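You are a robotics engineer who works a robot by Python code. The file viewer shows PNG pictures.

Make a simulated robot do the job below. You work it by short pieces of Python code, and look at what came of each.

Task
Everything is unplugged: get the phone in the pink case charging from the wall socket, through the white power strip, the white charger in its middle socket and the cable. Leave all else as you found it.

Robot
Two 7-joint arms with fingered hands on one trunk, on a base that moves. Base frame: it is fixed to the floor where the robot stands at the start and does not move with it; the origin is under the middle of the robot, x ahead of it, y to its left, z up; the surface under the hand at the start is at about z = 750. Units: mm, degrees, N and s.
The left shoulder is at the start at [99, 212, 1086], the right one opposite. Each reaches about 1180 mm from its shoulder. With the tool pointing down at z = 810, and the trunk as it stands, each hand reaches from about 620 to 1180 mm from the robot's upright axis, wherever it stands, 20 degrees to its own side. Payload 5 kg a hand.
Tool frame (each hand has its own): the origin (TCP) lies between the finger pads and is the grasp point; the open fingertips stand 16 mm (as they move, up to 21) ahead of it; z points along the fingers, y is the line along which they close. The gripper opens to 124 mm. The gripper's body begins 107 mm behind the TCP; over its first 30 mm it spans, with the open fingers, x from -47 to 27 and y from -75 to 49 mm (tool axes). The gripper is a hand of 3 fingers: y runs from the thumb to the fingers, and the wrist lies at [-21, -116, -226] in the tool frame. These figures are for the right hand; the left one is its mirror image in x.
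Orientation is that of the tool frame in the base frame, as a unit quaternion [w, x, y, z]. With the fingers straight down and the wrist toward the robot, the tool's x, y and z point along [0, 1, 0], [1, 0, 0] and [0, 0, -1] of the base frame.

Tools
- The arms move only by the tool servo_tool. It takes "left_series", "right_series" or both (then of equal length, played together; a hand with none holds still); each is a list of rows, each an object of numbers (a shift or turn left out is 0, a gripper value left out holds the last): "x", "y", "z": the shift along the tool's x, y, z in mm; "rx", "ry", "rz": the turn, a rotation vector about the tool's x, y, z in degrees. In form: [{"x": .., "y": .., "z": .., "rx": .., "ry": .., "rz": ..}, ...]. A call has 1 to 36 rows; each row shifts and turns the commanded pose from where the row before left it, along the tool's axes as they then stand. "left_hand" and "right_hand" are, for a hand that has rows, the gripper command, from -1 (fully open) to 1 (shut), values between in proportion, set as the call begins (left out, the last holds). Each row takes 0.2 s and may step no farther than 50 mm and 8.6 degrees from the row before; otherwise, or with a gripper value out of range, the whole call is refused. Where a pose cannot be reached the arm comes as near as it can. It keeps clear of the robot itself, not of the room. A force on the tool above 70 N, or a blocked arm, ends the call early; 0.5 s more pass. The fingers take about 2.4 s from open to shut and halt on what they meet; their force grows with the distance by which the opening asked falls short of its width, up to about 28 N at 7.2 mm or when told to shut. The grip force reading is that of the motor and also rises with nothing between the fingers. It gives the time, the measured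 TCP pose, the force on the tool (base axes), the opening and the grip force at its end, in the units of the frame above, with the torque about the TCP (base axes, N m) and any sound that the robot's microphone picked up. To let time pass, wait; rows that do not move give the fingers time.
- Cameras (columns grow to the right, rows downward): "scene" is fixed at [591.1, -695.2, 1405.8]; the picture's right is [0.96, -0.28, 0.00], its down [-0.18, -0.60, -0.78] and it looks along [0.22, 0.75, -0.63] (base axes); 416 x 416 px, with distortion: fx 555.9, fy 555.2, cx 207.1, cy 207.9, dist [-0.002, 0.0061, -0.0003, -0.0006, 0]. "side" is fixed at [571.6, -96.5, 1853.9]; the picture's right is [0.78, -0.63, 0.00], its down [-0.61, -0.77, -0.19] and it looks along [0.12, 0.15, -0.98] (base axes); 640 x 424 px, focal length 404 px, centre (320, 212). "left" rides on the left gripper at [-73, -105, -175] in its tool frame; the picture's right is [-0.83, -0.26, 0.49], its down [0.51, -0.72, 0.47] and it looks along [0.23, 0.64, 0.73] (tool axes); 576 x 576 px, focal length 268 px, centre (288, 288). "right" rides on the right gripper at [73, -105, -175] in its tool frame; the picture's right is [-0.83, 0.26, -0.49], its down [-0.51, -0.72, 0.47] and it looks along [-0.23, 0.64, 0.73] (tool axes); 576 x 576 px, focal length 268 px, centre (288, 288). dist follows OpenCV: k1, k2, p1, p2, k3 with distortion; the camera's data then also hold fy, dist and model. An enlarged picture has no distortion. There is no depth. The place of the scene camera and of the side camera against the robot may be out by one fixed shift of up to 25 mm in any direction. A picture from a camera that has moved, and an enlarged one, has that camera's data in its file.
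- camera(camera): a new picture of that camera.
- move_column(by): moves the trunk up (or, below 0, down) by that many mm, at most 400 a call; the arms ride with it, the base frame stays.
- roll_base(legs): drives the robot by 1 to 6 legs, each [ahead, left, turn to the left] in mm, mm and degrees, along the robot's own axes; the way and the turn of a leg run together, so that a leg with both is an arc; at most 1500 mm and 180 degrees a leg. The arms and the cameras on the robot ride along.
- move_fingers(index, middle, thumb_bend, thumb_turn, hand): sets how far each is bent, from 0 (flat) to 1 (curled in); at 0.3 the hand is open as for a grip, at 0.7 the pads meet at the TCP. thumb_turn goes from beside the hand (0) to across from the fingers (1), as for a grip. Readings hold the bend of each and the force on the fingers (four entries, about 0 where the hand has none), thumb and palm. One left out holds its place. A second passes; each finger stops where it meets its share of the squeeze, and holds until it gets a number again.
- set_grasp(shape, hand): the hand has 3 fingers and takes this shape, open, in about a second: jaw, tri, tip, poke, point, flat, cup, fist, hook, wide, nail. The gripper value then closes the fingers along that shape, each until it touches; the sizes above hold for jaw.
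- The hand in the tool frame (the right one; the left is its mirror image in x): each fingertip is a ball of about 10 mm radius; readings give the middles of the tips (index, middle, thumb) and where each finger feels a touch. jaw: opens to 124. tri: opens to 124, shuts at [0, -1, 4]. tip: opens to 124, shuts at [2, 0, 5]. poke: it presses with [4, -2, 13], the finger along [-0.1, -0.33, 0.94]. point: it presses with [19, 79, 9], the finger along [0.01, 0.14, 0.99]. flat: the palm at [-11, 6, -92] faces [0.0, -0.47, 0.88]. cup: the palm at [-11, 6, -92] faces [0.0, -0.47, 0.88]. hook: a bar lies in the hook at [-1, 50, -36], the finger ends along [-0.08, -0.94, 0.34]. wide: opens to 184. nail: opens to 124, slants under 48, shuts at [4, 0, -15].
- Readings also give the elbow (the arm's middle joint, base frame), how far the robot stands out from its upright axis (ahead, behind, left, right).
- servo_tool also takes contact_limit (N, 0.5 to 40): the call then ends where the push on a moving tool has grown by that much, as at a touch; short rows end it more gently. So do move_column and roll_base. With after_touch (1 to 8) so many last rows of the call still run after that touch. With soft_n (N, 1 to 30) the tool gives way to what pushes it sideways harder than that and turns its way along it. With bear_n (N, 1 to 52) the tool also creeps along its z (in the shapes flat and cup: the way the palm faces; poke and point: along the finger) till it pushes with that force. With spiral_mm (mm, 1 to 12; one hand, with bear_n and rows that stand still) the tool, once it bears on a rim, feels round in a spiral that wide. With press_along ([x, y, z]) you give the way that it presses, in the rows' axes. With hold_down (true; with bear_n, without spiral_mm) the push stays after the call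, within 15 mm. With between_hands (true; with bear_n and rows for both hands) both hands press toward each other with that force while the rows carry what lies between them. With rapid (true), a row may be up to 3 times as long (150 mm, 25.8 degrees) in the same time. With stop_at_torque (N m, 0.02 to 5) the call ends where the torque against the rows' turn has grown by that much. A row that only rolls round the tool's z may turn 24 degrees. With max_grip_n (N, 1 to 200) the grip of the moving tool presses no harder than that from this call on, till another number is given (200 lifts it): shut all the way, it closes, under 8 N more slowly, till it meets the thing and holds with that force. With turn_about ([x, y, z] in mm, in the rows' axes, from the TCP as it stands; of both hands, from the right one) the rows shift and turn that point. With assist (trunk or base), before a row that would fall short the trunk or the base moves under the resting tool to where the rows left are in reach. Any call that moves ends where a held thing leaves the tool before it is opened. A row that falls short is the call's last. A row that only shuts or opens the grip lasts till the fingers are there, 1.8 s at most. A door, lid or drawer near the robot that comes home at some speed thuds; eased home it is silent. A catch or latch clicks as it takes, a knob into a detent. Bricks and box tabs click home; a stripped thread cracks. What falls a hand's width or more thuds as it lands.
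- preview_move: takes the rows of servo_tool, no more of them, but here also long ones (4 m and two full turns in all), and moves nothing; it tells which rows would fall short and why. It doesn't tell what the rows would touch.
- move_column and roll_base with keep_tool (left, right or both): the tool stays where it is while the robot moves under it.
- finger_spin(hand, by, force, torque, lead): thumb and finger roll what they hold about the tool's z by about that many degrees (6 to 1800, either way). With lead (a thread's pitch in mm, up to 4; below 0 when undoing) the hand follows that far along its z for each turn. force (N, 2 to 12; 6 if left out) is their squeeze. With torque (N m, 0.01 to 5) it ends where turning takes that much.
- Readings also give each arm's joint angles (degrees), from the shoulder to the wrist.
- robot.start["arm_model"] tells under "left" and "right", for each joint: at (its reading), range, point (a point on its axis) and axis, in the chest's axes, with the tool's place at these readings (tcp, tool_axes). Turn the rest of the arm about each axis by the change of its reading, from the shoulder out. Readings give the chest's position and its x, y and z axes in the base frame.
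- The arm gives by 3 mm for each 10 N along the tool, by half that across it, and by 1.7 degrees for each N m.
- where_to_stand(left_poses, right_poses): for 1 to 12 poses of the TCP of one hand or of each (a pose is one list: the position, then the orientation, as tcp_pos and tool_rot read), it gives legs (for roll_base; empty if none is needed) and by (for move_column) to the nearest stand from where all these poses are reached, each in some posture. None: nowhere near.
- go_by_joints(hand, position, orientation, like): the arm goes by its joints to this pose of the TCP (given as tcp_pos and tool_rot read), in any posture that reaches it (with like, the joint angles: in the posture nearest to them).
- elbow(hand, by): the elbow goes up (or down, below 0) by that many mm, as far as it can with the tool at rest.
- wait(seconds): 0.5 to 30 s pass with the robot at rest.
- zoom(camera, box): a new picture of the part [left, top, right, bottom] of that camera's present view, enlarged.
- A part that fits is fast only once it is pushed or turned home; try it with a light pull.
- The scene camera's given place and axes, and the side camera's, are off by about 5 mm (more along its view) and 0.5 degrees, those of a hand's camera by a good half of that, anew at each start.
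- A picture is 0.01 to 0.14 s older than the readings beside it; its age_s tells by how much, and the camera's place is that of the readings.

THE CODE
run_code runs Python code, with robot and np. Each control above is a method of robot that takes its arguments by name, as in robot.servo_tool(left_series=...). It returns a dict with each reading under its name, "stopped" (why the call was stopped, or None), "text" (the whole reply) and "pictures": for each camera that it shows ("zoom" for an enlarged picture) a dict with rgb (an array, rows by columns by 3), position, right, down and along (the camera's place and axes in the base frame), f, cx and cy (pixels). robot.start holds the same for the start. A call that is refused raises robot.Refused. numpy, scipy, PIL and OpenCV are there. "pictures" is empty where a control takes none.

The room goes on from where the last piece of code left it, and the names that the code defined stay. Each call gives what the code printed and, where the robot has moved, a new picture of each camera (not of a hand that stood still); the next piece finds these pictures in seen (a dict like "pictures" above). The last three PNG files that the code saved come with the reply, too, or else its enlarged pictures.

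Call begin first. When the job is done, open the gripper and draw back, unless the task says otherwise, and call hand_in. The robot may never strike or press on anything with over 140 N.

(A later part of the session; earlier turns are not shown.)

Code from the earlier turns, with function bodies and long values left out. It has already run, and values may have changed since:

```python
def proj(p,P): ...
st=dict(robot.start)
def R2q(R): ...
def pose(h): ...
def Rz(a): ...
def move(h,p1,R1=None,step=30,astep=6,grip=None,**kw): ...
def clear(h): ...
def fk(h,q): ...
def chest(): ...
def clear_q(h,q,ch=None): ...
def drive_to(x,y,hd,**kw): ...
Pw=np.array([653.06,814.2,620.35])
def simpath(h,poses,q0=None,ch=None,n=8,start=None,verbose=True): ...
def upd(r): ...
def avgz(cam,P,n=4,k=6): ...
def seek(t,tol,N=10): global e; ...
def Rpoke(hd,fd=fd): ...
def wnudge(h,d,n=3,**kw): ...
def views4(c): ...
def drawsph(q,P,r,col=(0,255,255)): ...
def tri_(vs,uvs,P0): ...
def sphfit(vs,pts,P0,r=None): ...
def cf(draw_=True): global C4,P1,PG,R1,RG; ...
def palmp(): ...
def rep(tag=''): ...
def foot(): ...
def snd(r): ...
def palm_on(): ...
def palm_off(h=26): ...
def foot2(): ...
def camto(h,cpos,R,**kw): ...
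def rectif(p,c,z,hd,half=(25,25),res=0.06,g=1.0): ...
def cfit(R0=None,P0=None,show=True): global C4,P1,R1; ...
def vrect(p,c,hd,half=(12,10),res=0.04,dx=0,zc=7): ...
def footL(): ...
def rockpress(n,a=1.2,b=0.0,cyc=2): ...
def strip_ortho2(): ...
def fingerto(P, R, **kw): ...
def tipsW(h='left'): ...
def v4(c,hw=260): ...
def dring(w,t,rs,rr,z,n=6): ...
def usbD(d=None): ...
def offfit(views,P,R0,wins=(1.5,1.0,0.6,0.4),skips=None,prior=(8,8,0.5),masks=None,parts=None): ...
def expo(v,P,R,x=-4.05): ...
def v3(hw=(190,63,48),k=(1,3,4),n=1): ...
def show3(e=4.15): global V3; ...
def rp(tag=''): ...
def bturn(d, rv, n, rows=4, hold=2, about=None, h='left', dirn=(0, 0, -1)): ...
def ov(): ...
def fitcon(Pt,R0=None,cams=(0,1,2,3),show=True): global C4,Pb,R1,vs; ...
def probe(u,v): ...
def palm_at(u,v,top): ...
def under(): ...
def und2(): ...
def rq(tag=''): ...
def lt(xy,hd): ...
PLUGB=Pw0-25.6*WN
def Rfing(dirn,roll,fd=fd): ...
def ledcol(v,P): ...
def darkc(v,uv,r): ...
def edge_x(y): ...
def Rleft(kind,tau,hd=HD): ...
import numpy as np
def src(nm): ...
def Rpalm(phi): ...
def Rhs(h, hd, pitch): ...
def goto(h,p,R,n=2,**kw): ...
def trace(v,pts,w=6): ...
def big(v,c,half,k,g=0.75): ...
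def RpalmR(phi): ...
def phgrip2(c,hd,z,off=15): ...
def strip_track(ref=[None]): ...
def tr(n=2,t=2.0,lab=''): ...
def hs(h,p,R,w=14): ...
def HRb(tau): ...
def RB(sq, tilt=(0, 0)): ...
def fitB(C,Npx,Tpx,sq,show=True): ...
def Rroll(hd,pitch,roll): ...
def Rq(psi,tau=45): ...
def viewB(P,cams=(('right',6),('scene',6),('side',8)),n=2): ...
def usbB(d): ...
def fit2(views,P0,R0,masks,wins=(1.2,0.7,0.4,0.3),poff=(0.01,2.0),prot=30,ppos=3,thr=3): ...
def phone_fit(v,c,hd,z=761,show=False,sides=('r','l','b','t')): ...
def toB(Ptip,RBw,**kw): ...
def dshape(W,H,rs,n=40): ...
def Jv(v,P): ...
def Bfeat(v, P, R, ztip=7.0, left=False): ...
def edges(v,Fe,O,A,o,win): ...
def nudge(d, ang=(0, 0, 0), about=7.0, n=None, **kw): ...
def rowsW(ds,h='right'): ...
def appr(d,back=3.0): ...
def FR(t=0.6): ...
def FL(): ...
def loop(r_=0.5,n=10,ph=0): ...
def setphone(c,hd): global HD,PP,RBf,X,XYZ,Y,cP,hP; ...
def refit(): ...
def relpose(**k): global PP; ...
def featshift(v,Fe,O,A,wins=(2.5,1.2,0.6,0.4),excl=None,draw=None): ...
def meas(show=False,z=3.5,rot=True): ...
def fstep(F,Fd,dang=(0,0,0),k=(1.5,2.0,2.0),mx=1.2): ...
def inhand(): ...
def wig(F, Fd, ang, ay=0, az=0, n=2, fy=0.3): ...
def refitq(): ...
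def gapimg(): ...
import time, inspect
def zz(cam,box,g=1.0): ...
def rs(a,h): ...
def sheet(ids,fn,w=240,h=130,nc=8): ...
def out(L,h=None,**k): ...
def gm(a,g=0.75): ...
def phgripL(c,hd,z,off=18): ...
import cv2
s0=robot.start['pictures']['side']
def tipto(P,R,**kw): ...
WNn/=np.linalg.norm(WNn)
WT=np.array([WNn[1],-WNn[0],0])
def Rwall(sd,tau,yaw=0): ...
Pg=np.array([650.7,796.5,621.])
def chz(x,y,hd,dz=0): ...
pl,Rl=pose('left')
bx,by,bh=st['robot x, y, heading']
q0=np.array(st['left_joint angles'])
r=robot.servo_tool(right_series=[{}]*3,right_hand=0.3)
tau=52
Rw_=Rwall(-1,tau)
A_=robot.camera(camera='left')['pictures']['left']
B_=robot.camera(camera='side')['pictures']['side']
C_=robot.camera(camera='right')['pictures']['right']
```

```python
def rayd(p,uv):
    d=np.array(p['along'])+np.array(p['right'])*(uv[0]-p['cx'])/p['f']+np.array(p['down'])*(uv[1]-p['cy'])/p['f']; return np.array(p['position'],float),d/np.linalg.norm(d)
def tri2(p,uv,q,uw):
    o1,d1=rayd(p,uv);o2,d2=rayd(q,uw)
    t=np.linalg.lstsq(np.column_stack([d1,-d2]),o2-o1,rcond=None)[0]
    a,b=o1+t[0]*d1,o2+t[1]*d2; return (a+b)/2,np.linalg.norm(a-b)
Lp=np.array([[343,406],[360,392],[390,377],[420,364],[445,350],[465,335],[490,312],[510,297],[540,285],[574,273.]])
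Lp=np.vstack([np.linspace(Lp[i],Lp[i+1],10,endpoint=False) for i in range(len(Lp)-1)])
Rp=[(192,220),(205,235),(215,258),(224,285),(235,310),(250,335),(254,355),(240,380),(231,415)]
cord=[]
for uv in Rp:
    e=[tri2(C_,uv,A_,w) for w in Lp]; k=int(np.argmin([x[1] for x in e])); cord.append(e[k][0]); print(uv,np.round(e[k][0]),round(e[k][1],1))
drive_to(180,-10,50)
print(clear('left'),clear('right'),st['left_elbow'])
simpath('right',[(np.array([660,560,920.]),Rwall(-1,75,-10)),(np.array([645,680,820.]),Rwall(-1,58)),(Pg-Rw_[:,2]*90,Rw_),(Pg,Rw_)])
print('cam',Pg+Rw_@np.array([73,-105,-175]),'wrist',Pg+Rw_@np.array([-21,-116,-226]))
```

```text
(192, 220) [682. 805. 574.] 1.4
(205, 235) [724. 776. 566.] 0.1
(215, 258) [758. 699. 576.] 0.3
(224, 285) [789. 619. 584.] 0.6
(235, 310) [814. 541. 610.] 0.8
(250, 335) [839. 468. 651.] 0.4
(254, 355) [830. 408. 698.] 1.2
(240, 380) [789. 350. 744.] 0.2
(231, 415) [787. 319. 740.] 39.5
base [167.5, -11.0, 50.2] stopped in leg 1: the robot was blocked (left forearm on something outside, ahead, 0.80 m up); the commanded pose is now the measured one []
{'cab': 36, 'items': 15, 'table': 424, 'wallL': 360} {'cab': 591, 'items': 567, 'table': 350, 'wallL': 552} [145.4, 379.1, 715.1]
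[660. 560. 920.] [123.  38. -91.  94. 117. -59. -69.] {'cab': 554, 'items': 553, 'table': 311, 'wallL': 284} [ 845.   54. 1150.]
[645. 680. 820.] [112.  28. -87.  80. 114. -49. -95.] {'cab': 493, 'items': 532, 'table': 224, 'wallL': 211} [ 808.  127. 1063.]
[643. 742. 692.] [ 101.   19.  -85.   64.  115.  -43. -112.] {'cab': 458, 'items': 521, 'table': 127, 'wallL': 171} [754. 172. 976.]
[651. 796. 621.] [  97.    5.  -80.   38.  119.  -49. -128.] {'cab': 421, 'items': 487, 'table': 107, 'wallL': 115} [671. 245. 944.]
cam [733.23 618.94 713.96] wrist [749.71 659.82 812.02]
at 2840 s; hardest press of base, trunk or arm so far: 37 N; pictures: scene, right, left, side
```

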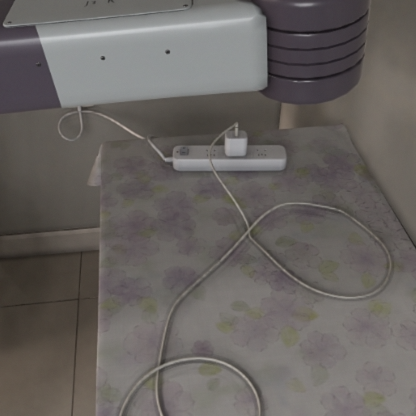

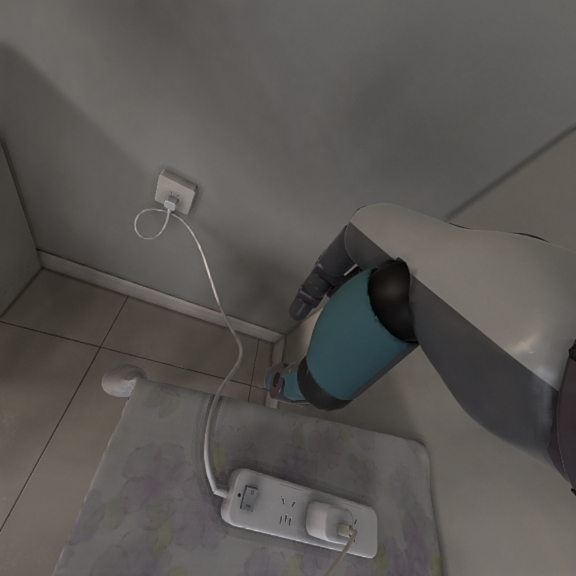

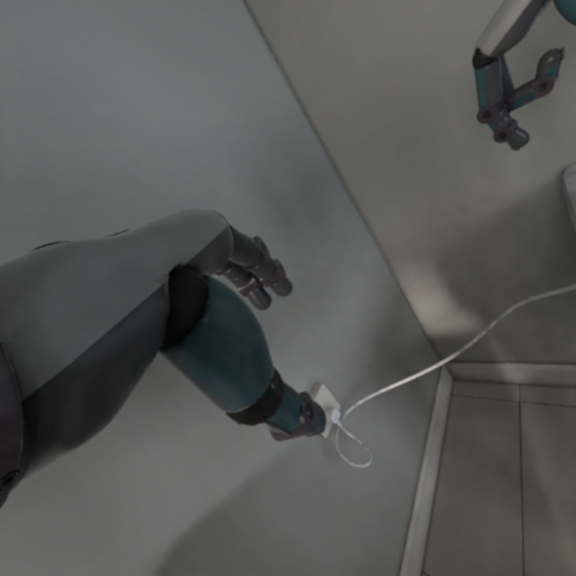

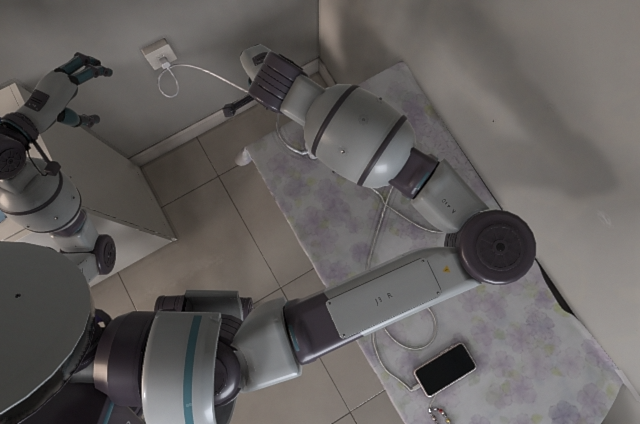

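```python
drive_to(150,-130,50)
print(clear('left'),clear('right'),st['left_elbow'],st['left_ft_force'])
s1=robot.camera(camera='side')['pictures']['side']
out([s0['rgb'][60:360,0:260],s1['rgb'][60:360,0:260]],h=750)
```

```text
base [146.9, -134.1, 50.2] None []
{'cab': 144, 'items': 109, 'table': 421, 'wallL': 478} {'cab': 634, 'items': 611, 'table': 350, 'wallL': 670} [125.6, 257.6, 713.6] [0.2, 0.6, 0.3]
at 2842 s; hardest press of base, trunk or arm so far: 37 N; pictures: scene, right, left, side, v355.png
```

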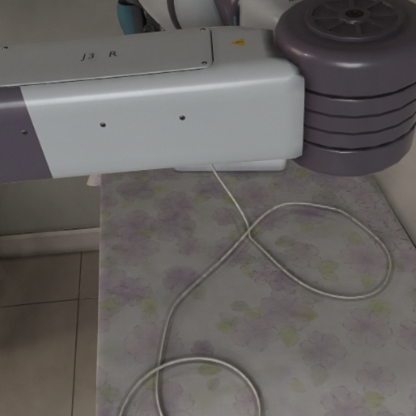

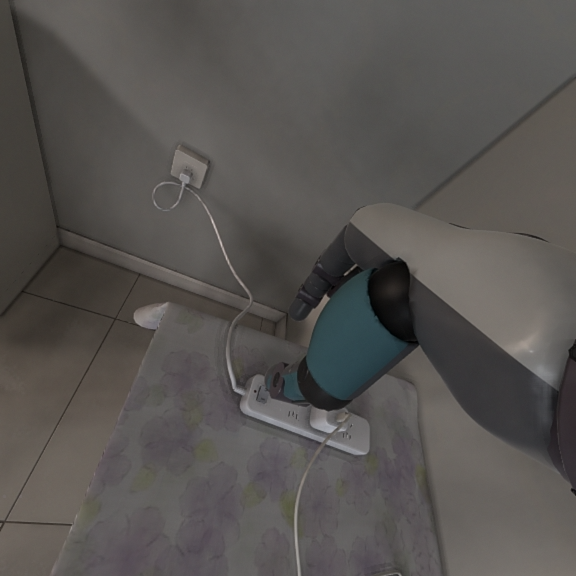

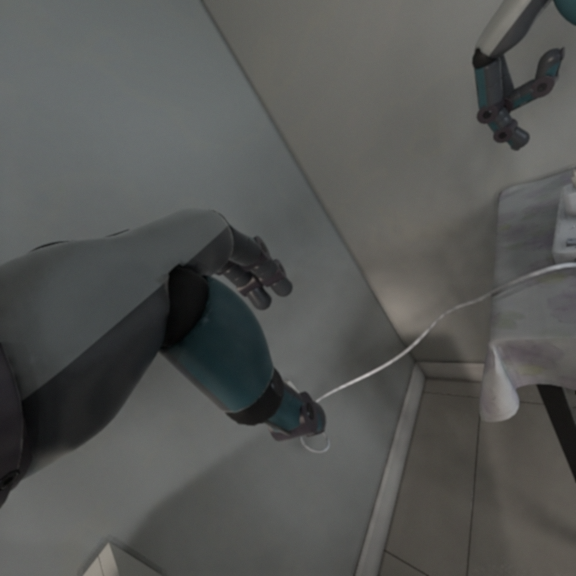

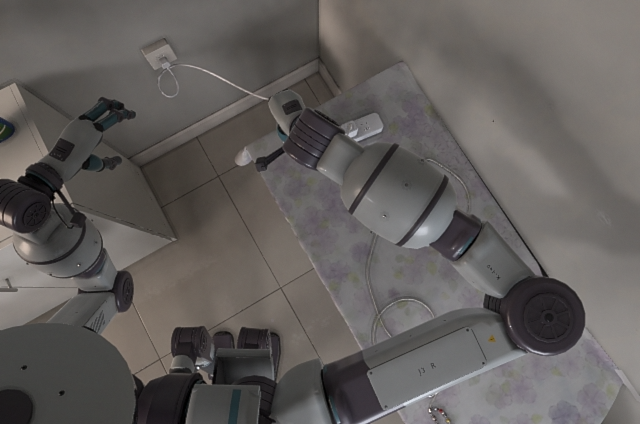

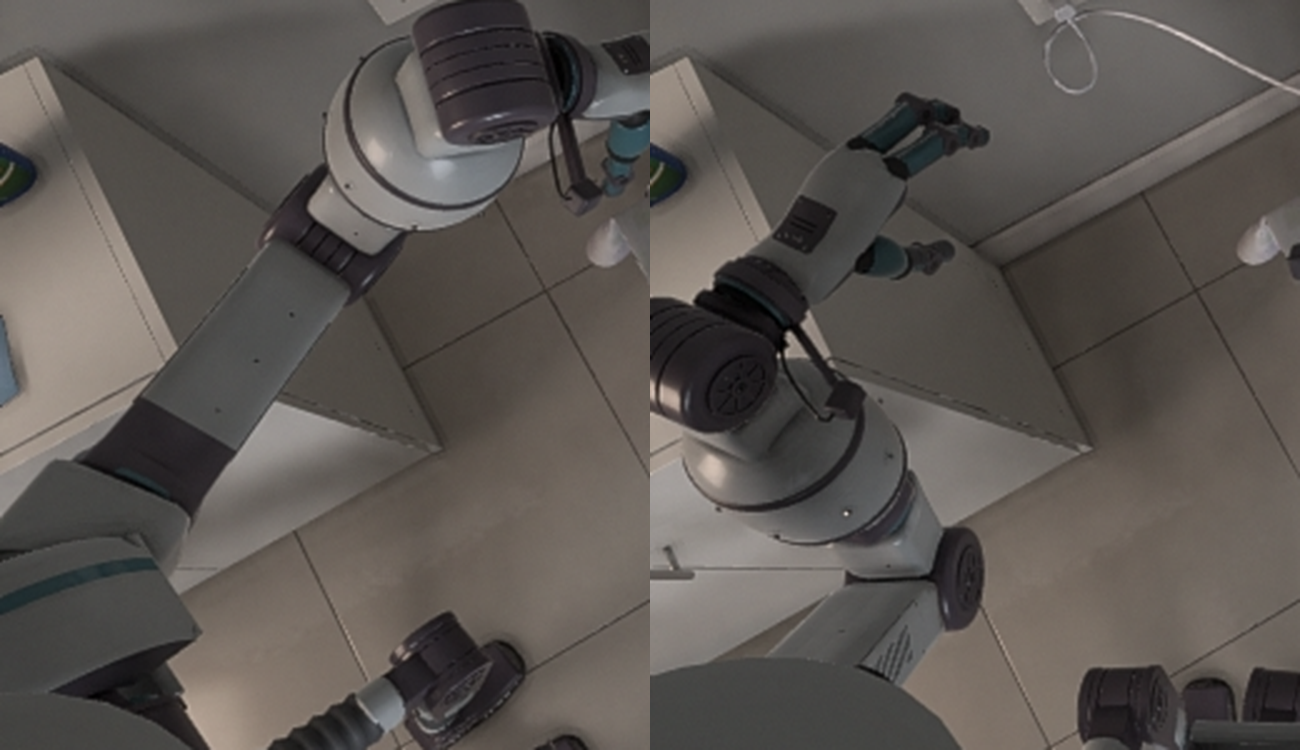

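```python
drive_to(110,-250,50)
print(clear('left'),clear('right'))
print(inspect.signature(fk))
chh=chz(185,-15,50,0)
for q in ([125,10,0,80,27,-60,0],[135,5,0,70,20,-70,0],[140,5,0,85,20,-70,0]):
    q=np.array(q,float)
    f=fk('left',q,chh); print(q,np.round(f[0]),np.round(f[1][:,2],2),[np.round(x) for x in f[2]][3:6] if len(f)>2 else '',clear_q('left',q,chh))
print(robot.start['arm_model']['left']['range'])
```

```text
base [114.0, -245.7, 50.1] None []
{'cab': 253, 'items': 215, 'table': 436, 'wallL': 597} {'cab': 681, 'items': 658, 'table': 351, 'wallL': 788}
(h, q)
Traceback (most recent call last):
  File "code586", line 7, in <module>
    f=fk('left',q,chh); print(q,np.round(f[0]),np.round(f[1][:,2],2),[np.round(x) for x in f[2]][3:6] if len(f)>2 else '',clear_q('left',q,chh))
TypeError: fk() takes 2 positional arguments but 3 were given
at 2844 s; hardest press of base, trunk or arm so far: 37 N; pictures: scene, right, left, side
```

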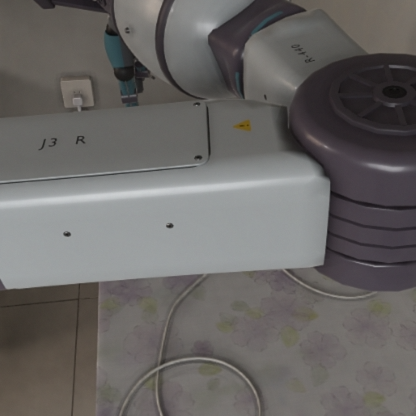

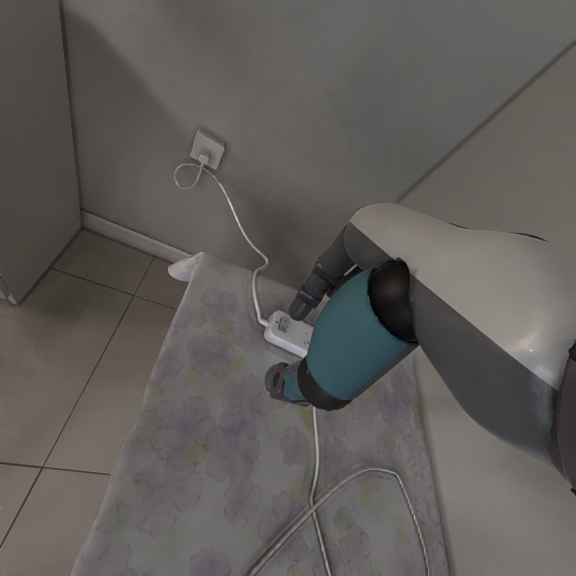

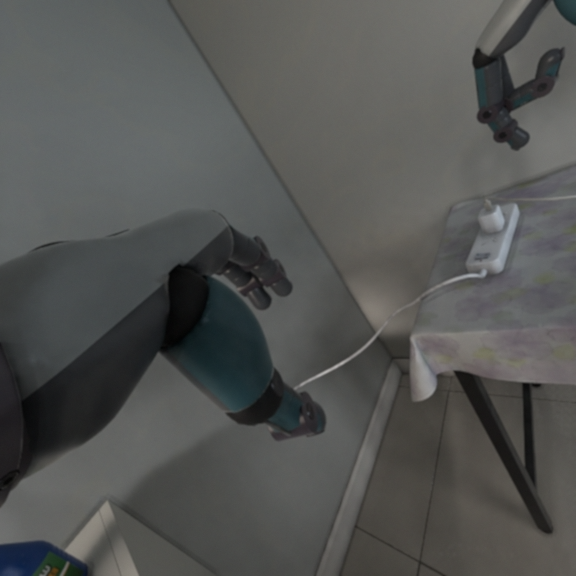

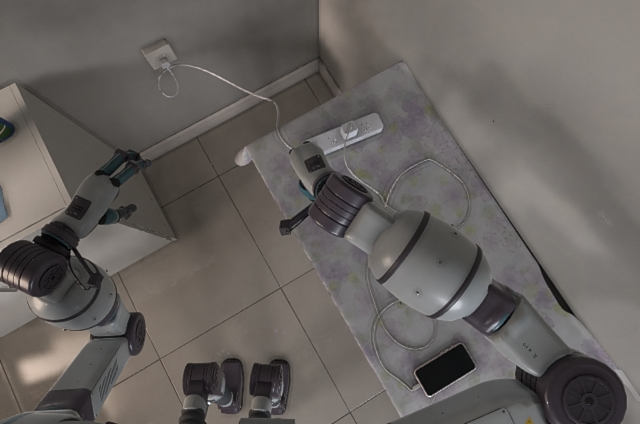

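```python
def fkw(h,q,ch):
    f=fk(h,np.array(q,float)); c,A=ch
    return c+A@f[0], A@f[1], [c+A@np.array(x) for x in f[2]]
f=fk('left',np.array(st['left_joint angles'])); print(len(f),[np.shape(x) for x in f])
p_,R_,J_=fkw('left',st['left_joint angles'],chest()); print(p_,st['left_tcp_pos'],np.round(J_))
chh=chz(185,-15,50,0)
for q in ([125,10,0,80,27,-60,0],[135,5,0,70,20,-70,0],[140,5,0,85,20,-70,0],[125,5,0,100,20,-80,0]):
    p_,R_,J_=fkw('left',q,chh); print(q,np.round(p_),np.round(R_[:,2],2),np.round(J_[3]),np.round(J_[5]),clear_q('left',np.array(q,float),chh))
print(robot.start['arm_model']['left']['range'])
```

```text
4 [(3,), (3, 3), (7, 3), (7, 3)]
[412.76 324.42 991.47] [413.5, 324.1, 990.1] [[  72.  -96. 1148.]
 [   7.  -43. 1148.]
 [  26.    5. 1014.]
 [  91.  144.  714.]
 [ 143.  196.  840.]
 [ 213.  245. 1128.]
 [ 258.  268. 1106.]]
[125, 10, 0, 80, 27, -60, 0] [ 579.  809. 1690.] [ 0.82  0.52 -0.24] [ 317.  602. 1199.] [ 363.  688. 1631.] ({'cab': 317, 'items': 138, 'table': 555, 'wallL': 138}, array([ 316.59,  601.62, 1199.2 ]))
[135, 5, 0, 70, 20, -70, 0] [ 610.  781. 1727.] [ 0.76  0.5  -0.41] [ 341.  567. 1281.] [ 391.  652. 1713.] ({'cab': 364, 'items': 189, 'table': 579, 'wallL': 170}, array([ 341.4 ,  566.82, 1281.11]))
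[140, 5, 0, 85, 20, -70, 0] [ 499.  633. 1853.] [ 0.81  0.58 -0.09] [ 333.  557. 1321.] [ 292.  518. 1760.] ({'cab': 380, 'items': 207, 'table': 599, 'wallL': 257}, array([ 332.81,  556.58, 1320.61]))
[125, 5, 0, 100, 20, -80, 0] [ 535.  658. 1688.] [ 0.77  0.57 -0.27] [ 352.  579. 1199.] [ 319.  534. 1639.] ({'cab': 320, 'items': 151, 'table': 533, 'wallL': 232}, array([ 351.81,  579.22, 1199.39]))
[[-66.0, 170.0], [-23.0, 147.0], [-147.0, 147.0], [2.0, 144.0], [-164.0, 164.0], [-115.0, 115.0], [-172.0, 172.0]]
at 2844 s; hardest press of base, trunk or arm so far: 37 N; pictures: none, as the robot has not moved
```

```python
for q in ([105,0,0,120,25,-100,0],[108,-3,-10,120,25,-100,0],[108,0,-15,125,30,-100,0]):
    p_,R_,J_=fkw('left',q,chh); print(q,np.round(p_),np.round(R_[:,2],2),np.round(J_[3]),np.round(J_[5]),clear_q('left',np.array(q,float),chh)[0])
qa=np.array(st['left_joint angles']); qb=np.array([108,-3,-10,120,25,-100,0.])
for t in np.linspace(0,1,6):
    q=qa+(qb-qa)*t; p_,R_,J_=fkw('left',q,chest()); print(np.round(p_),np.round(J_[3]),clear_q('left',q)[0])
```

```text
[105, 0, 0, 120, 25, -100, 0] [ 575.  594. 1431.] [ 0.71  0.39 -0.59] [ 378.  545. 1033.] [ 342.  503. 1473.] {'cab': 209, 'items': 100, 'table': 396, 'wallL': 263}
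[108, -3, -10, 120, 25, -100, 0] [ 635.  501. 1440.] [ 0.7   0.41 -0.59] [ 405.  529. 1057.] [ 396.  426. 1488.] {'cab': 237, 'items': 125, 'table': 387, 'wallL': 276}
[108, 0, -15, 125, 30, -100, 0] [ 628.  452. 1422.] [ 0.7   0.43 -0.56] [ 388.  543. 1057.] [ 387.  388. 1471.] {'cab': 230, 'items': 112, 'table': 403, 'wallL': 263}
[413. 324. 991.] [ 91. 144. 714.] {'cab': 252, 'items': 213, 'table': 438, 'wallL': 597}
[ 459.  341. 1069.] [155. 195. 758.] {'cab': 232, 'items': 197, 'table': 414, 'wallL': 576}
[ 499.  345. 1155.] [213. 237. 817.] {'cab': 188, 'items': 196, 'table': 368, 'wallL': 555}
[ 530.  334. 1249.] [263. 269. 888.] {'cab': 176, 'items': 192, 'table': 342, 'wallL': 543}
[ 552.  310. 1345.] [303. 290. 970.] {'cab': 210, 'items': 195, 'table': 345, 'wallL': 525}
[ 563.  271. 1440.] [ 333.  298. 1057.] {'cab': 275, 'items': 214, 'table': 377, 'wallL': 513}
at 2844 s; hardest press of base, trunk or arm so far: 37 N; pictures: none, as the robot has not moved
```

```python
qb=np.array([106,-1,-3,120,25,-100,0.])
p_,R_,J_=fkw('left',qb,chest())
r=robot.go_by_joints(hand='left',position=[float(x) for x in p_],orientation=[float(x) for x in R2q(R_)],like=[float(x) for x in qb]); upd(r)
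print(r['stopped'],st['left_tcp_pos'],st['left_joint angles'],st['left_elbow'],clear('left'),st['chest position'])
print(clear_q('left',np.array(st['left_joint angles']),chz(170,-20,50)))
```

```text
None [523.9, 335.0, 1436.7] [12.7, 133.2, 52.8, 120.0, 41.9, -30.7, 87.0] [-153.3, 275.3, 1463.8] {'cab': 581, 'items': 445, 'table': 646, 'wallL': 570} [159.0, -191.5, 1158.8]
({'cab': 411, 'items': 275, 'table': 628, 'wallL': 336}, array([ -97.77,  502.95, 1467.03]))
at 2852 s; hardest press of base, trunk or arm so far: 37 N; pictures: scene, left, side
```

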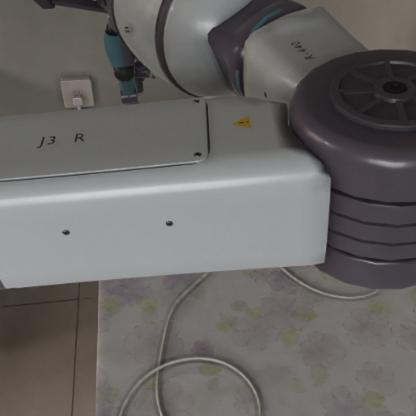

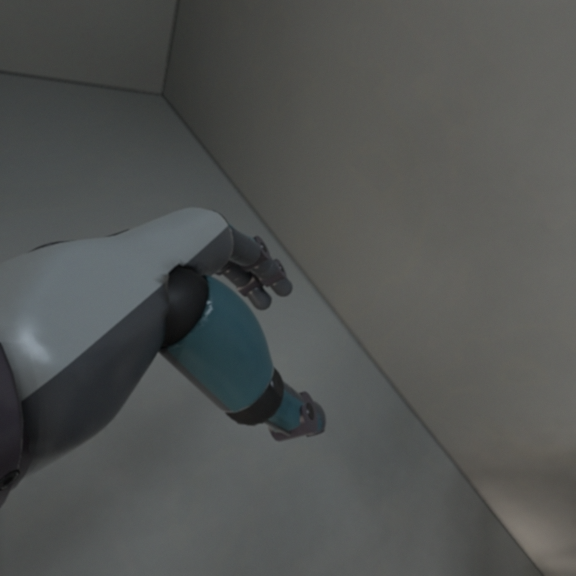

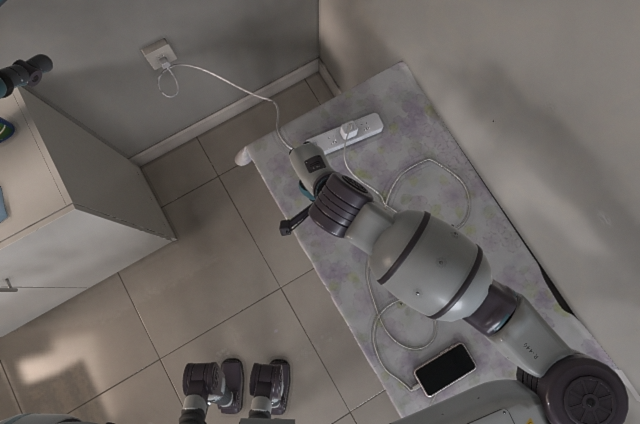

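```python
drive_to(150,-130,50)
print(clear('left'),clear('right'))
if not st['stopped']:
    drive_to(168,-15,50)
    print(clear('left'),clear('right'))
simpath('right',[(np.array([660,560,920.]),Rwall(-1,75,-10)),(np.array([645,680,820.]),Rwall(-1,58)),(Pg-Rw_[:,2]*90,Rw_),(Pg,Rw_)])
```

```text
base [151.4, -127.8, 50.4] None []
{'cab': 494, 'items': 359, 'table': 629, 'wallL': 451} {'cab': 635, 'items': 613, 'table': 350, 'wallL': 673}
base [169.2, -21.7, 50.3] None []
{'cab': 412, 'items': 276, 'table': 630, 'wallL': 338} {'cab': 594, 'items': 570, 'table': 352, 'wallL': 559}
[660. 560. 920.] [124.  37. -92.  93. 118. -59. -70.] {'cab': 554, 'items': 554, 'table': 311, 'wallL': 284} [ 844.   54. 1152.]
[645. 680. 820.] [112.  27. -88.  79. 115. -49. -95.] {'cab': 493, 'items': 532, 'table': 225, 'wallL': 211} [ 806.  127. 1064.]
[643. 742. 692.] [ 101.   18.  -85.   63.  116.  -44. -113.] {'cab': 458, 'items': 520, 'table': 127, 'wallL': 171} [751. 173. 977.]
[651. 796. 621.] [  97.    4.  -80.   36.  120.  -50. -129.] {'cab': 418, 'items': 483, 'table': 108, 'wallL': 115} [664. 247. 946.]
at 2856 s; hardest press of base, trunk or arm so far: 37 N; pictures: scene, right, left, side
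```

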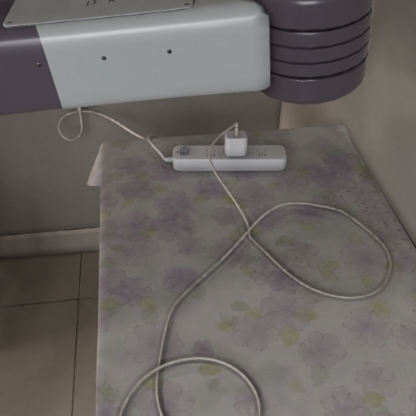

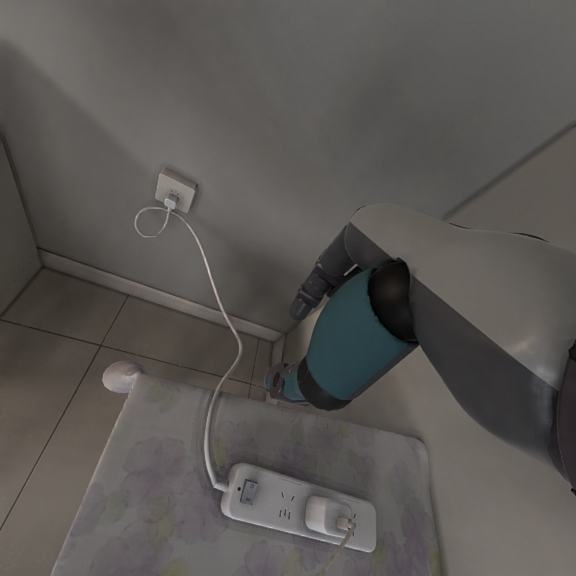

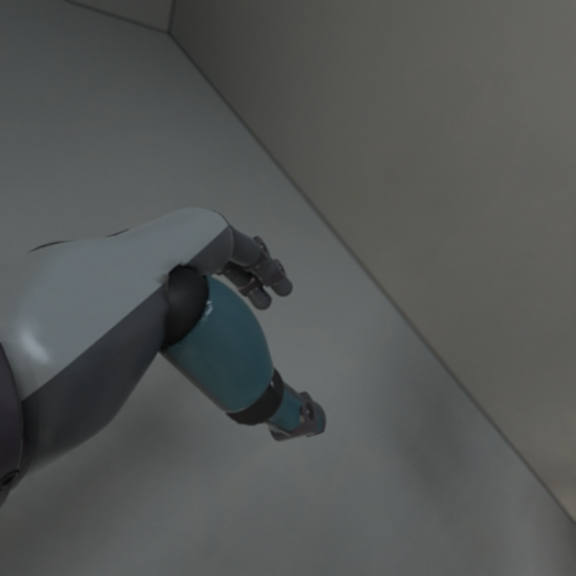

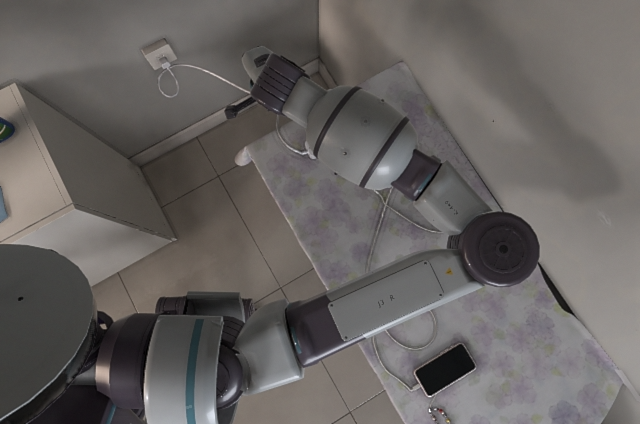

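```python
tau=54; Rw_=Rwall(-1,tau)
for P_,R_ in [(np.array([660,560,920.]),Rwall(-1,75,-10)),(np.array([645,680,820.]),Rwall(-1,58)),(Pg-Rw_[:,2]*90,Rw_)]:
    move('right',P_,R_,step=20,astep=4)
    c_=clear('right'); print(st['stopped'],st['right_tcp_pos'],st['right_joint angles'],st['right_elbow'],c_)
    if st['stopped'] or min(c_.values())<100: break
v=avgz('right',PLUGB,n=1,k=3)
im=np.array(v['rgb']).copy()
for P_ in [PLUGB,Pw,Pg]:
    u=proj(v,P_); cv2.circle(im,(int(u[0]),int(u[1])),3,(255,0,0),-1)
out([gm(im)])
```

```text
None [657.5, 559.5, 920.1] [123.2, 37.2, -90.0, 93.0, 116.6, -59.7, -68.7] [842.7, 57.0, 1146.7] {'cab': 551, 'items': 558, 'table': 315, 'wallL': 285}
MISS right 4.2 0.2
None [648.9, 680.4, 818.4] [112.0, 27.1, -86.4, 78.8, 114.2, -50.4, -95.1] [806.2, 125.8, 1054.2] {'cab': 496, 'items': 536, 'table': 219, 'wallL': 210}
None [641.9, 745.8, 694.2] [101.9, 16.7, -83.3, 61.1, 114.2, -47.0, -110.4] [747.0, 185.0, 974.6] {'cab': 459, 'items': 518, 'table': 132, 'wallL': 158}
at 2865 s; hardest press of base, trunk or arm so far: 37 N; pictures: scene, right, side, v356.png
```

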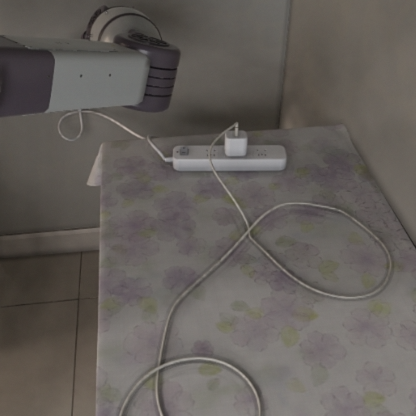

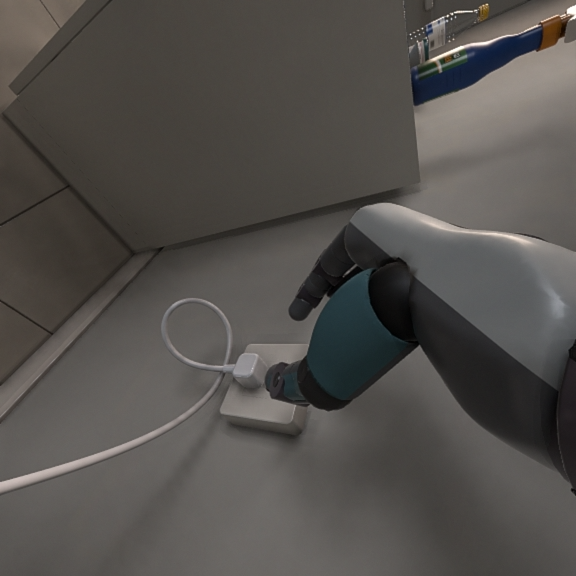

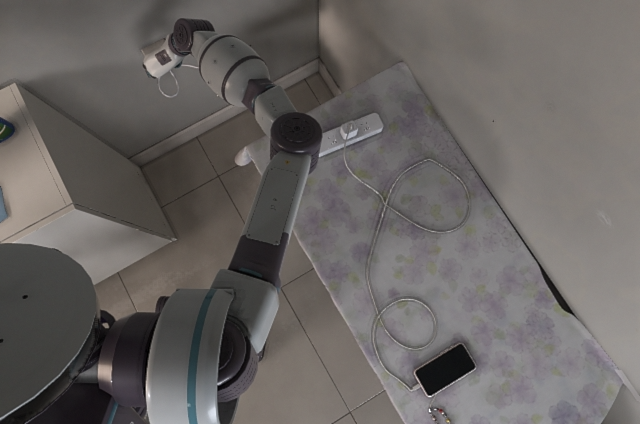

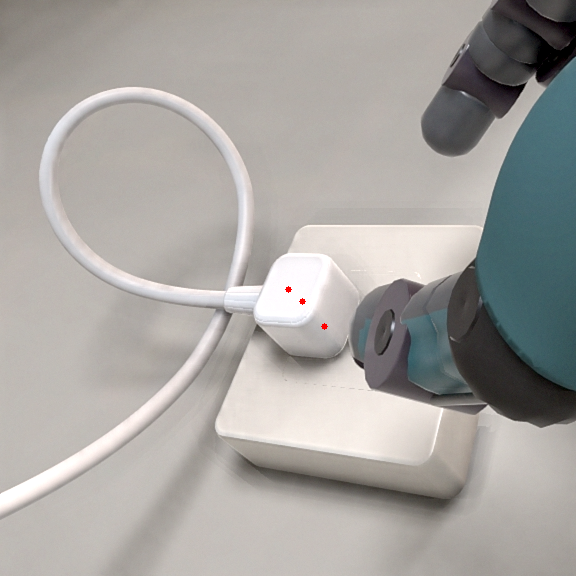

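```python
Tg=Pg-Rw_@np.array([1,0,5.])
goto('right',Tg-Rw_[:,2]*35,Rw_)
print(clear('right'))
move('right',Tg,Rw_,step=5,contact_limit=4)
print(st['stopped'],st['right_tcp_pos'],Tg,st['right_joint angles'],clear('right'))
T_=tipsW('right'); print([(round(float((t-Pw)@WT),1),round(float((Pw-t)@WNn),1),round(float(t[2]-Pw[2]),1)) for t in T_])
w0=avgz('right',Pw,n=2,k=6)
out([gm(np.array(w0['rgb'])),gm(np.array(avgz('right',Pw,n=1,k=3)['rgb']))])
```

```text
{'cab': 441, 'items': 504, 'table': 115, 'wallL': 134}
None [652.8, 794.4, 626.0] [650.42 794.39 625.63] [98.2, 4.3, -78.4, 36.8, 116.9, -51.5, -125.7] {'cab': 422, 'items': 486, 'table': 113, 'wallL': 111}
[(-29.7, 17.5, 0.8), (6.8, 42.1, 59.6), (34.5, 16.9, 2.8)]
at 2868 s; hardest press of base, trunk or arm so far: 37 N; pictures: scene, right, side, v357.png
```

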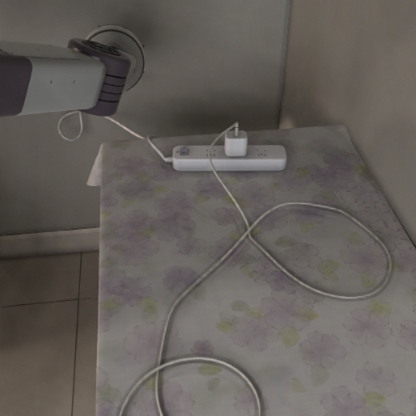

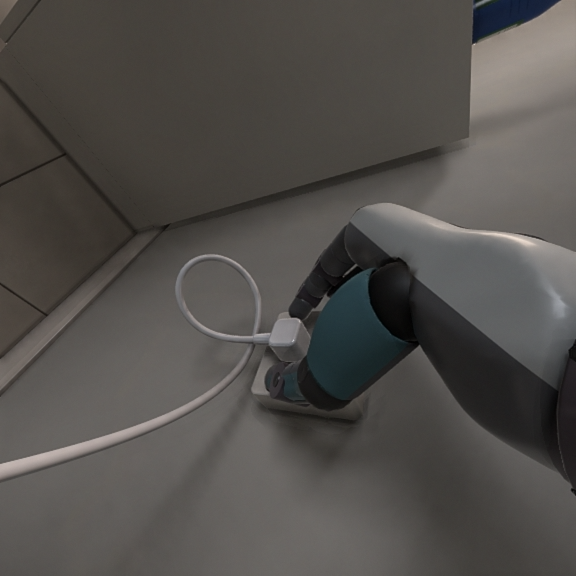

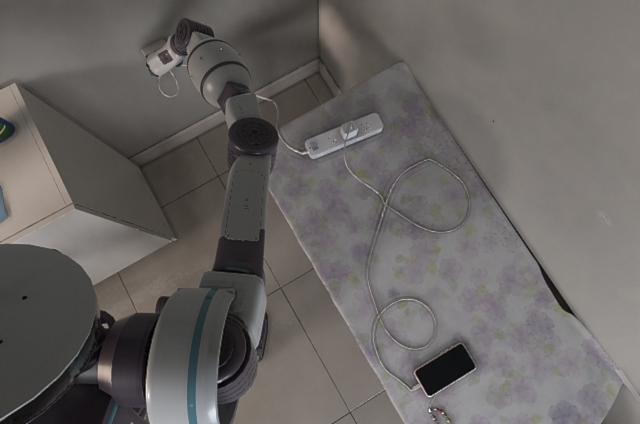

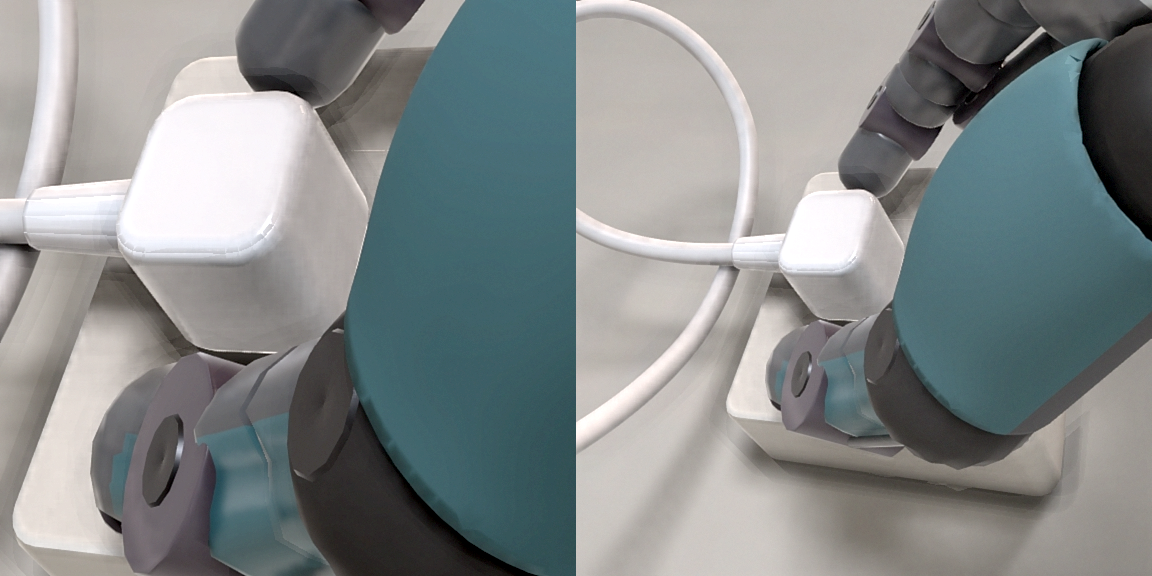

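```python
r=robot.servo_tool(right_series=rowsW([-2.2*WT+np.array([0,0,-1.5])]+[np.zeros(3)]*2)); upd(r)
Fz0=FR(1.0); print('F0',Fz0)
r=robot.servo_tool(right_series=[{}]*4,right_hand=0.7,max_grip_n=24); upd(r)
r=robot.servo_tool(right_series=[{}]*4,right_hand=1.0,max_grip_n=24); upd(r)
F=FR(1.0); print(st['right_width'],st['right_gripper_force'],st['right_finger forces'],'F t,n,z',F@WT,F@WNn,F[2],r.get('heard'))
T_=tipsW('right'); print([(round(float((t-Pw)@WT),1),round(float((Pw-t)@WNn),1),round(float(t[2]-Pw[2]),1)) for t in T_])
BOX=[240,300,336,420]
def wz(): return avgz('right',Pw,n=2,k=6)
w1=wz()
out([gm(np.array(w0['rgb'])),gm(np.array(w1['rgb']))])
```

```text
F0 [ 0.01 -0.1   0.05]
27.0 23.9 [20.1, 0.0, 0.0, 0.1, 19.0, 0.0] F t,n,z -1.4251397732746733 1.1417428023117175 0.11000000000000001 None
[(-21.4, 17.5, -0.8), (3.0, 50.4, 68.1), (21.2, 16.5, 1.7)]
at 2873 s; hardest press of base, trunk or arm so far: 37 N; pictures: scene, right, side, v358.png
```

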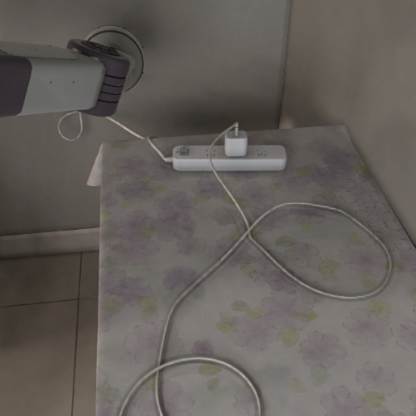

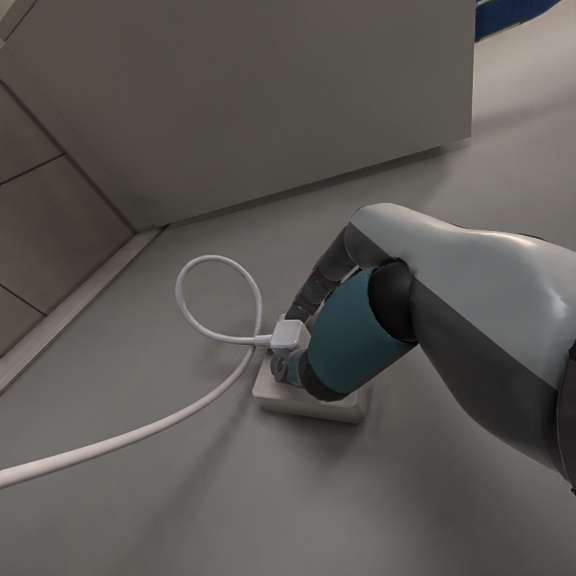

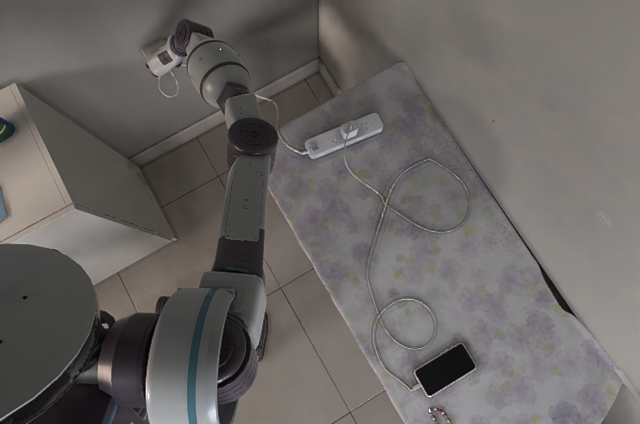

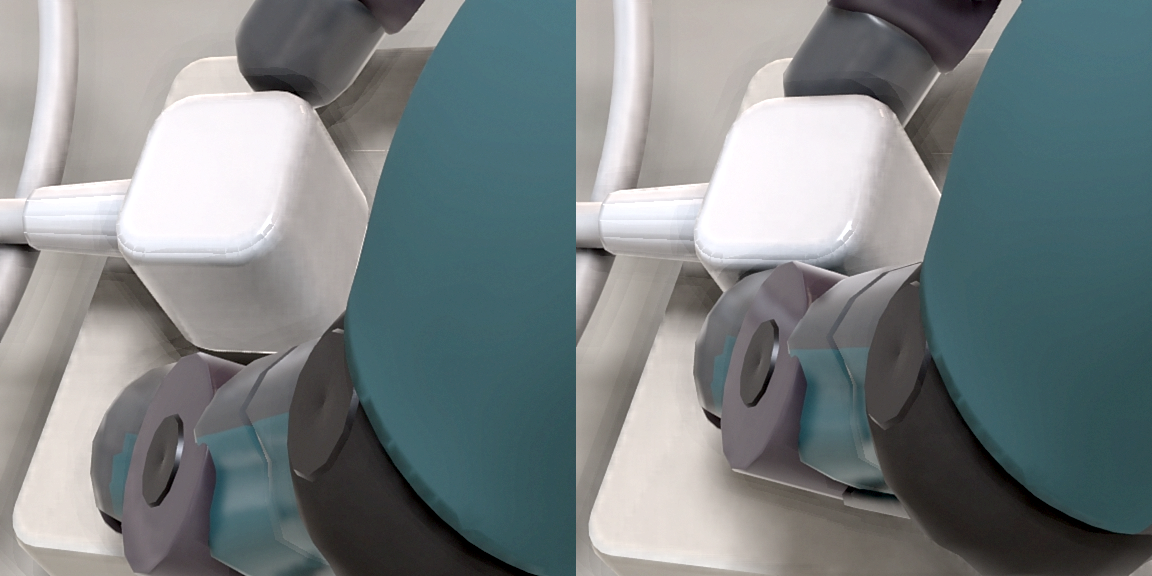

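```python
def g32(v): return cv2.cvtColor(np.asarray(v['rgb']).astype('uint8'),cv2.COLOR_RGB2GRAY).astype('float32')
def tshift(a,b,box,m=30):
    x0,y0,x1,y1=box; T=a[y0:y1,x0:x1]
    bp=cv2.copyMakeBorder(b,m,m,m,m,cv2.BORDER_REPLICATE)
    S=cv2.matchTemplate(bp[y0:y1+2*m,x0:x1+2*m],T,cv2.TM_CCOEFF_NORMED)
    j,i=np.unravel_index(S.argmax(),S.shape)
    def sub(a,b,c): return 0.5*(a-c)/(a-2*b+c+1e-12)
    dx=sub(S[j,i-1],S[j,i],S[j,i+1]) if 0<i<S.shape[1]-1 else 0; dy=sub(S[j-1,i],S[j,i],S[j+1,i]) if 0<j<S.shape[0]-1 else 0
    return np.array([i-m+dx,j-m+dy])
def plugout(v):
    a,b=g32(w1),g32(v)
    s1=tshift(a,b,(100,110,200,250)); s2=tshift(a,b,(4,490,100,565))
    u=np.array(proj(w1,PLUGB-WNn))[:2]-np.array(proj(w1,PLUGB))[:2]
    return round(float((s1-s2)@u/(u@u)),2),np.round(s1,1),np.round(s2,1)
pw0=pose('right')[0]
for k in range(7):
    r=robot.servo_tool(right_series=rowsW([-1.0*WNn]+[np.zeros(3)]*2)); upd(r); hrd=r.get('heard')
    F=FR(0.6); v=wz()
    print(k,'F t,n,z',np.round([F@WT,F@WNn,F[2]],1),'tcp out',round(float((pw0-pose('right')[0])@WNn),1),'plug out',plugout(v),hrd)
    if F@WNn>7.5 or plugout(v)[0]>1.5: break
out([gm(np.array(w1['rgb'])),gm(np.array(v['rgb']))])
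```

```text
0 F t,n,z [-0.3  2.7 -0. ] tcp out 0.2 plug out (-0.01, array([0.7, 0.9]), array([0.5, 1. ])) None
1 F t,n,z [0.  5.6 0.4] tcp out 0.4 plug out (-0.03, array([7.7, 2.3]), array([7.3, 2.3])) None
2 F t,n,z [-1.1  9.   0.2] tcp out 0.7 plug out (-0.19, array([8.8, 2.7]), array([8.2, 1.9])) None
at 2877 s; hardest press of base, trunk or arm so far: 37 N; pictures: scene, side, v359.png
```

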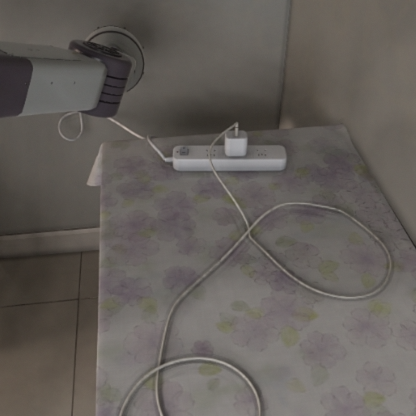

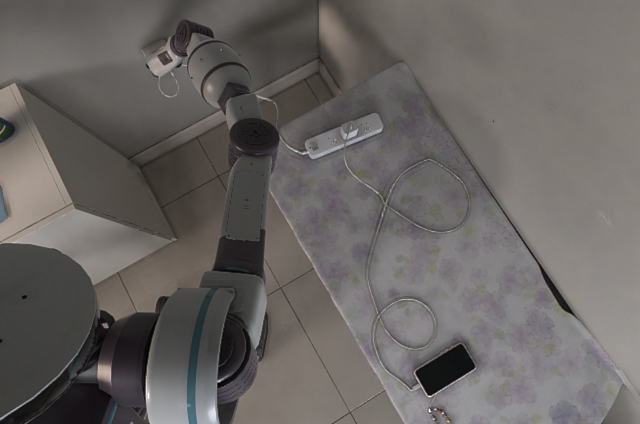

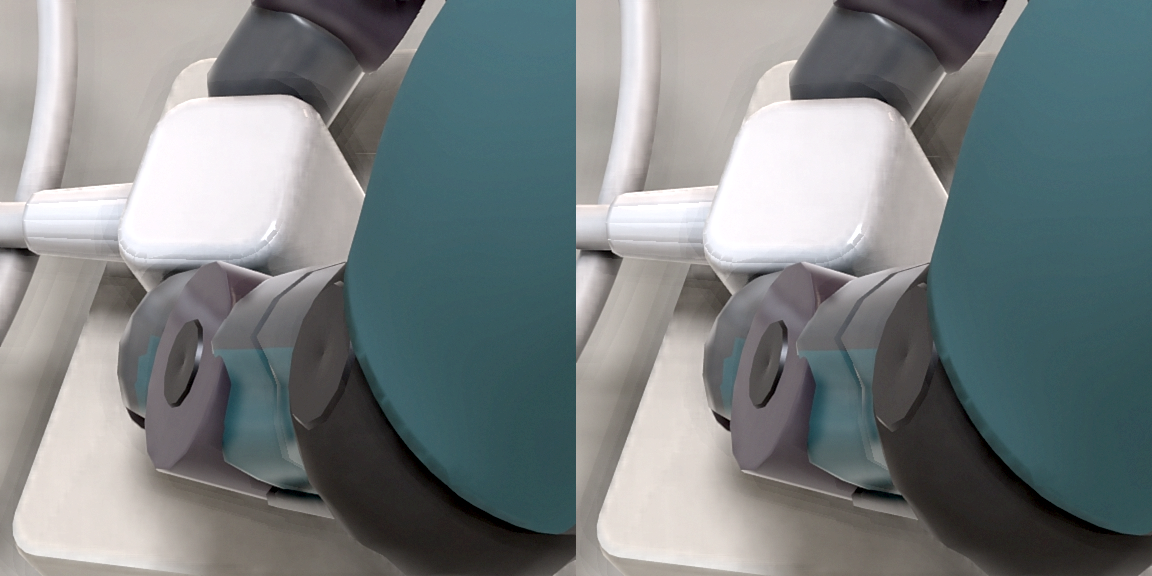

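```python
for k in range(6):
    d=2.0 if F@WNn>-7 else 1.0
    r=robot.servo_tool(right_series=rowsW([d*WNn]+[np.zeros(3)]*2)); upd(r); hrd=r.get('heard')
    F=FR(0.6); v=wz()
    print(k,'F t,n,z',np.round([F@WT,F@WNn,F[2]],1),'plug out',plugout(v),hrd)
    if F@WNn<-11: break
Rh=pose('right')[1]
def rotrow(rvw):
    rv=Rh.T@np.array(rvw,float); return {'rx':float(rv[0]),'ry':float(rv[1]),'rz':float(rv[2])}
a=2.0
rows=[rotrow([0,0,a]),{},rotrow([0,0,-2*a]),{},rotrow([0,0,a]),rotrow(WT*a),{},rotrow(-2*a*WT),{},rotrow(WT*a),{}]
r=robot.servo_tool(right_series=rows); upd(r); hrd=r.get('heard')
F=FR(0.6); v=wz(); print('F t,n,z',np.round([F@WT,F@WNn,F[2]],1),'plug out',plugout(v),hrd)
out([gm(np.array(v['rgb'])),zz('scene',[160,120,230,190])])
```

```text
0 F t,n,z [-0.3  4.5  0.2] plug out (-0.18, array([7.3, 1.4]), array([6.3, 0.9])) None
1 F t,n,z [ 0.2  0.3 -0.2] plug out (-0.16, array([ 5.9, -0.2]), array([ 5.1, -0.7])) None
2 F t,n,z [-0.6 -4.4  0.2] plug out (-0.18, array([ 4.2, -2.3]), array([ 3.2, -2.8])) None
3 F t,n,z [-0.6 -9.1  0.6] plug out (-0.17, array([  2.8, -10. ]), array([  1.3, -10.1])) None
4 F t,n,z [ -0.3 -11.7   1. ] plug out (-0.08, array([  1.2, -11.4]), array([ -0.5, -10.8])) None
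F t,n,z [  0.2 -11.9   1.6] plug out (0.18, array([12.4,  1.4]), array([11.1,  3.4])) None
at 2886 s; hardest press of base, trunk or arm so far: 37 N; pictures: scene, side, v360.png
```

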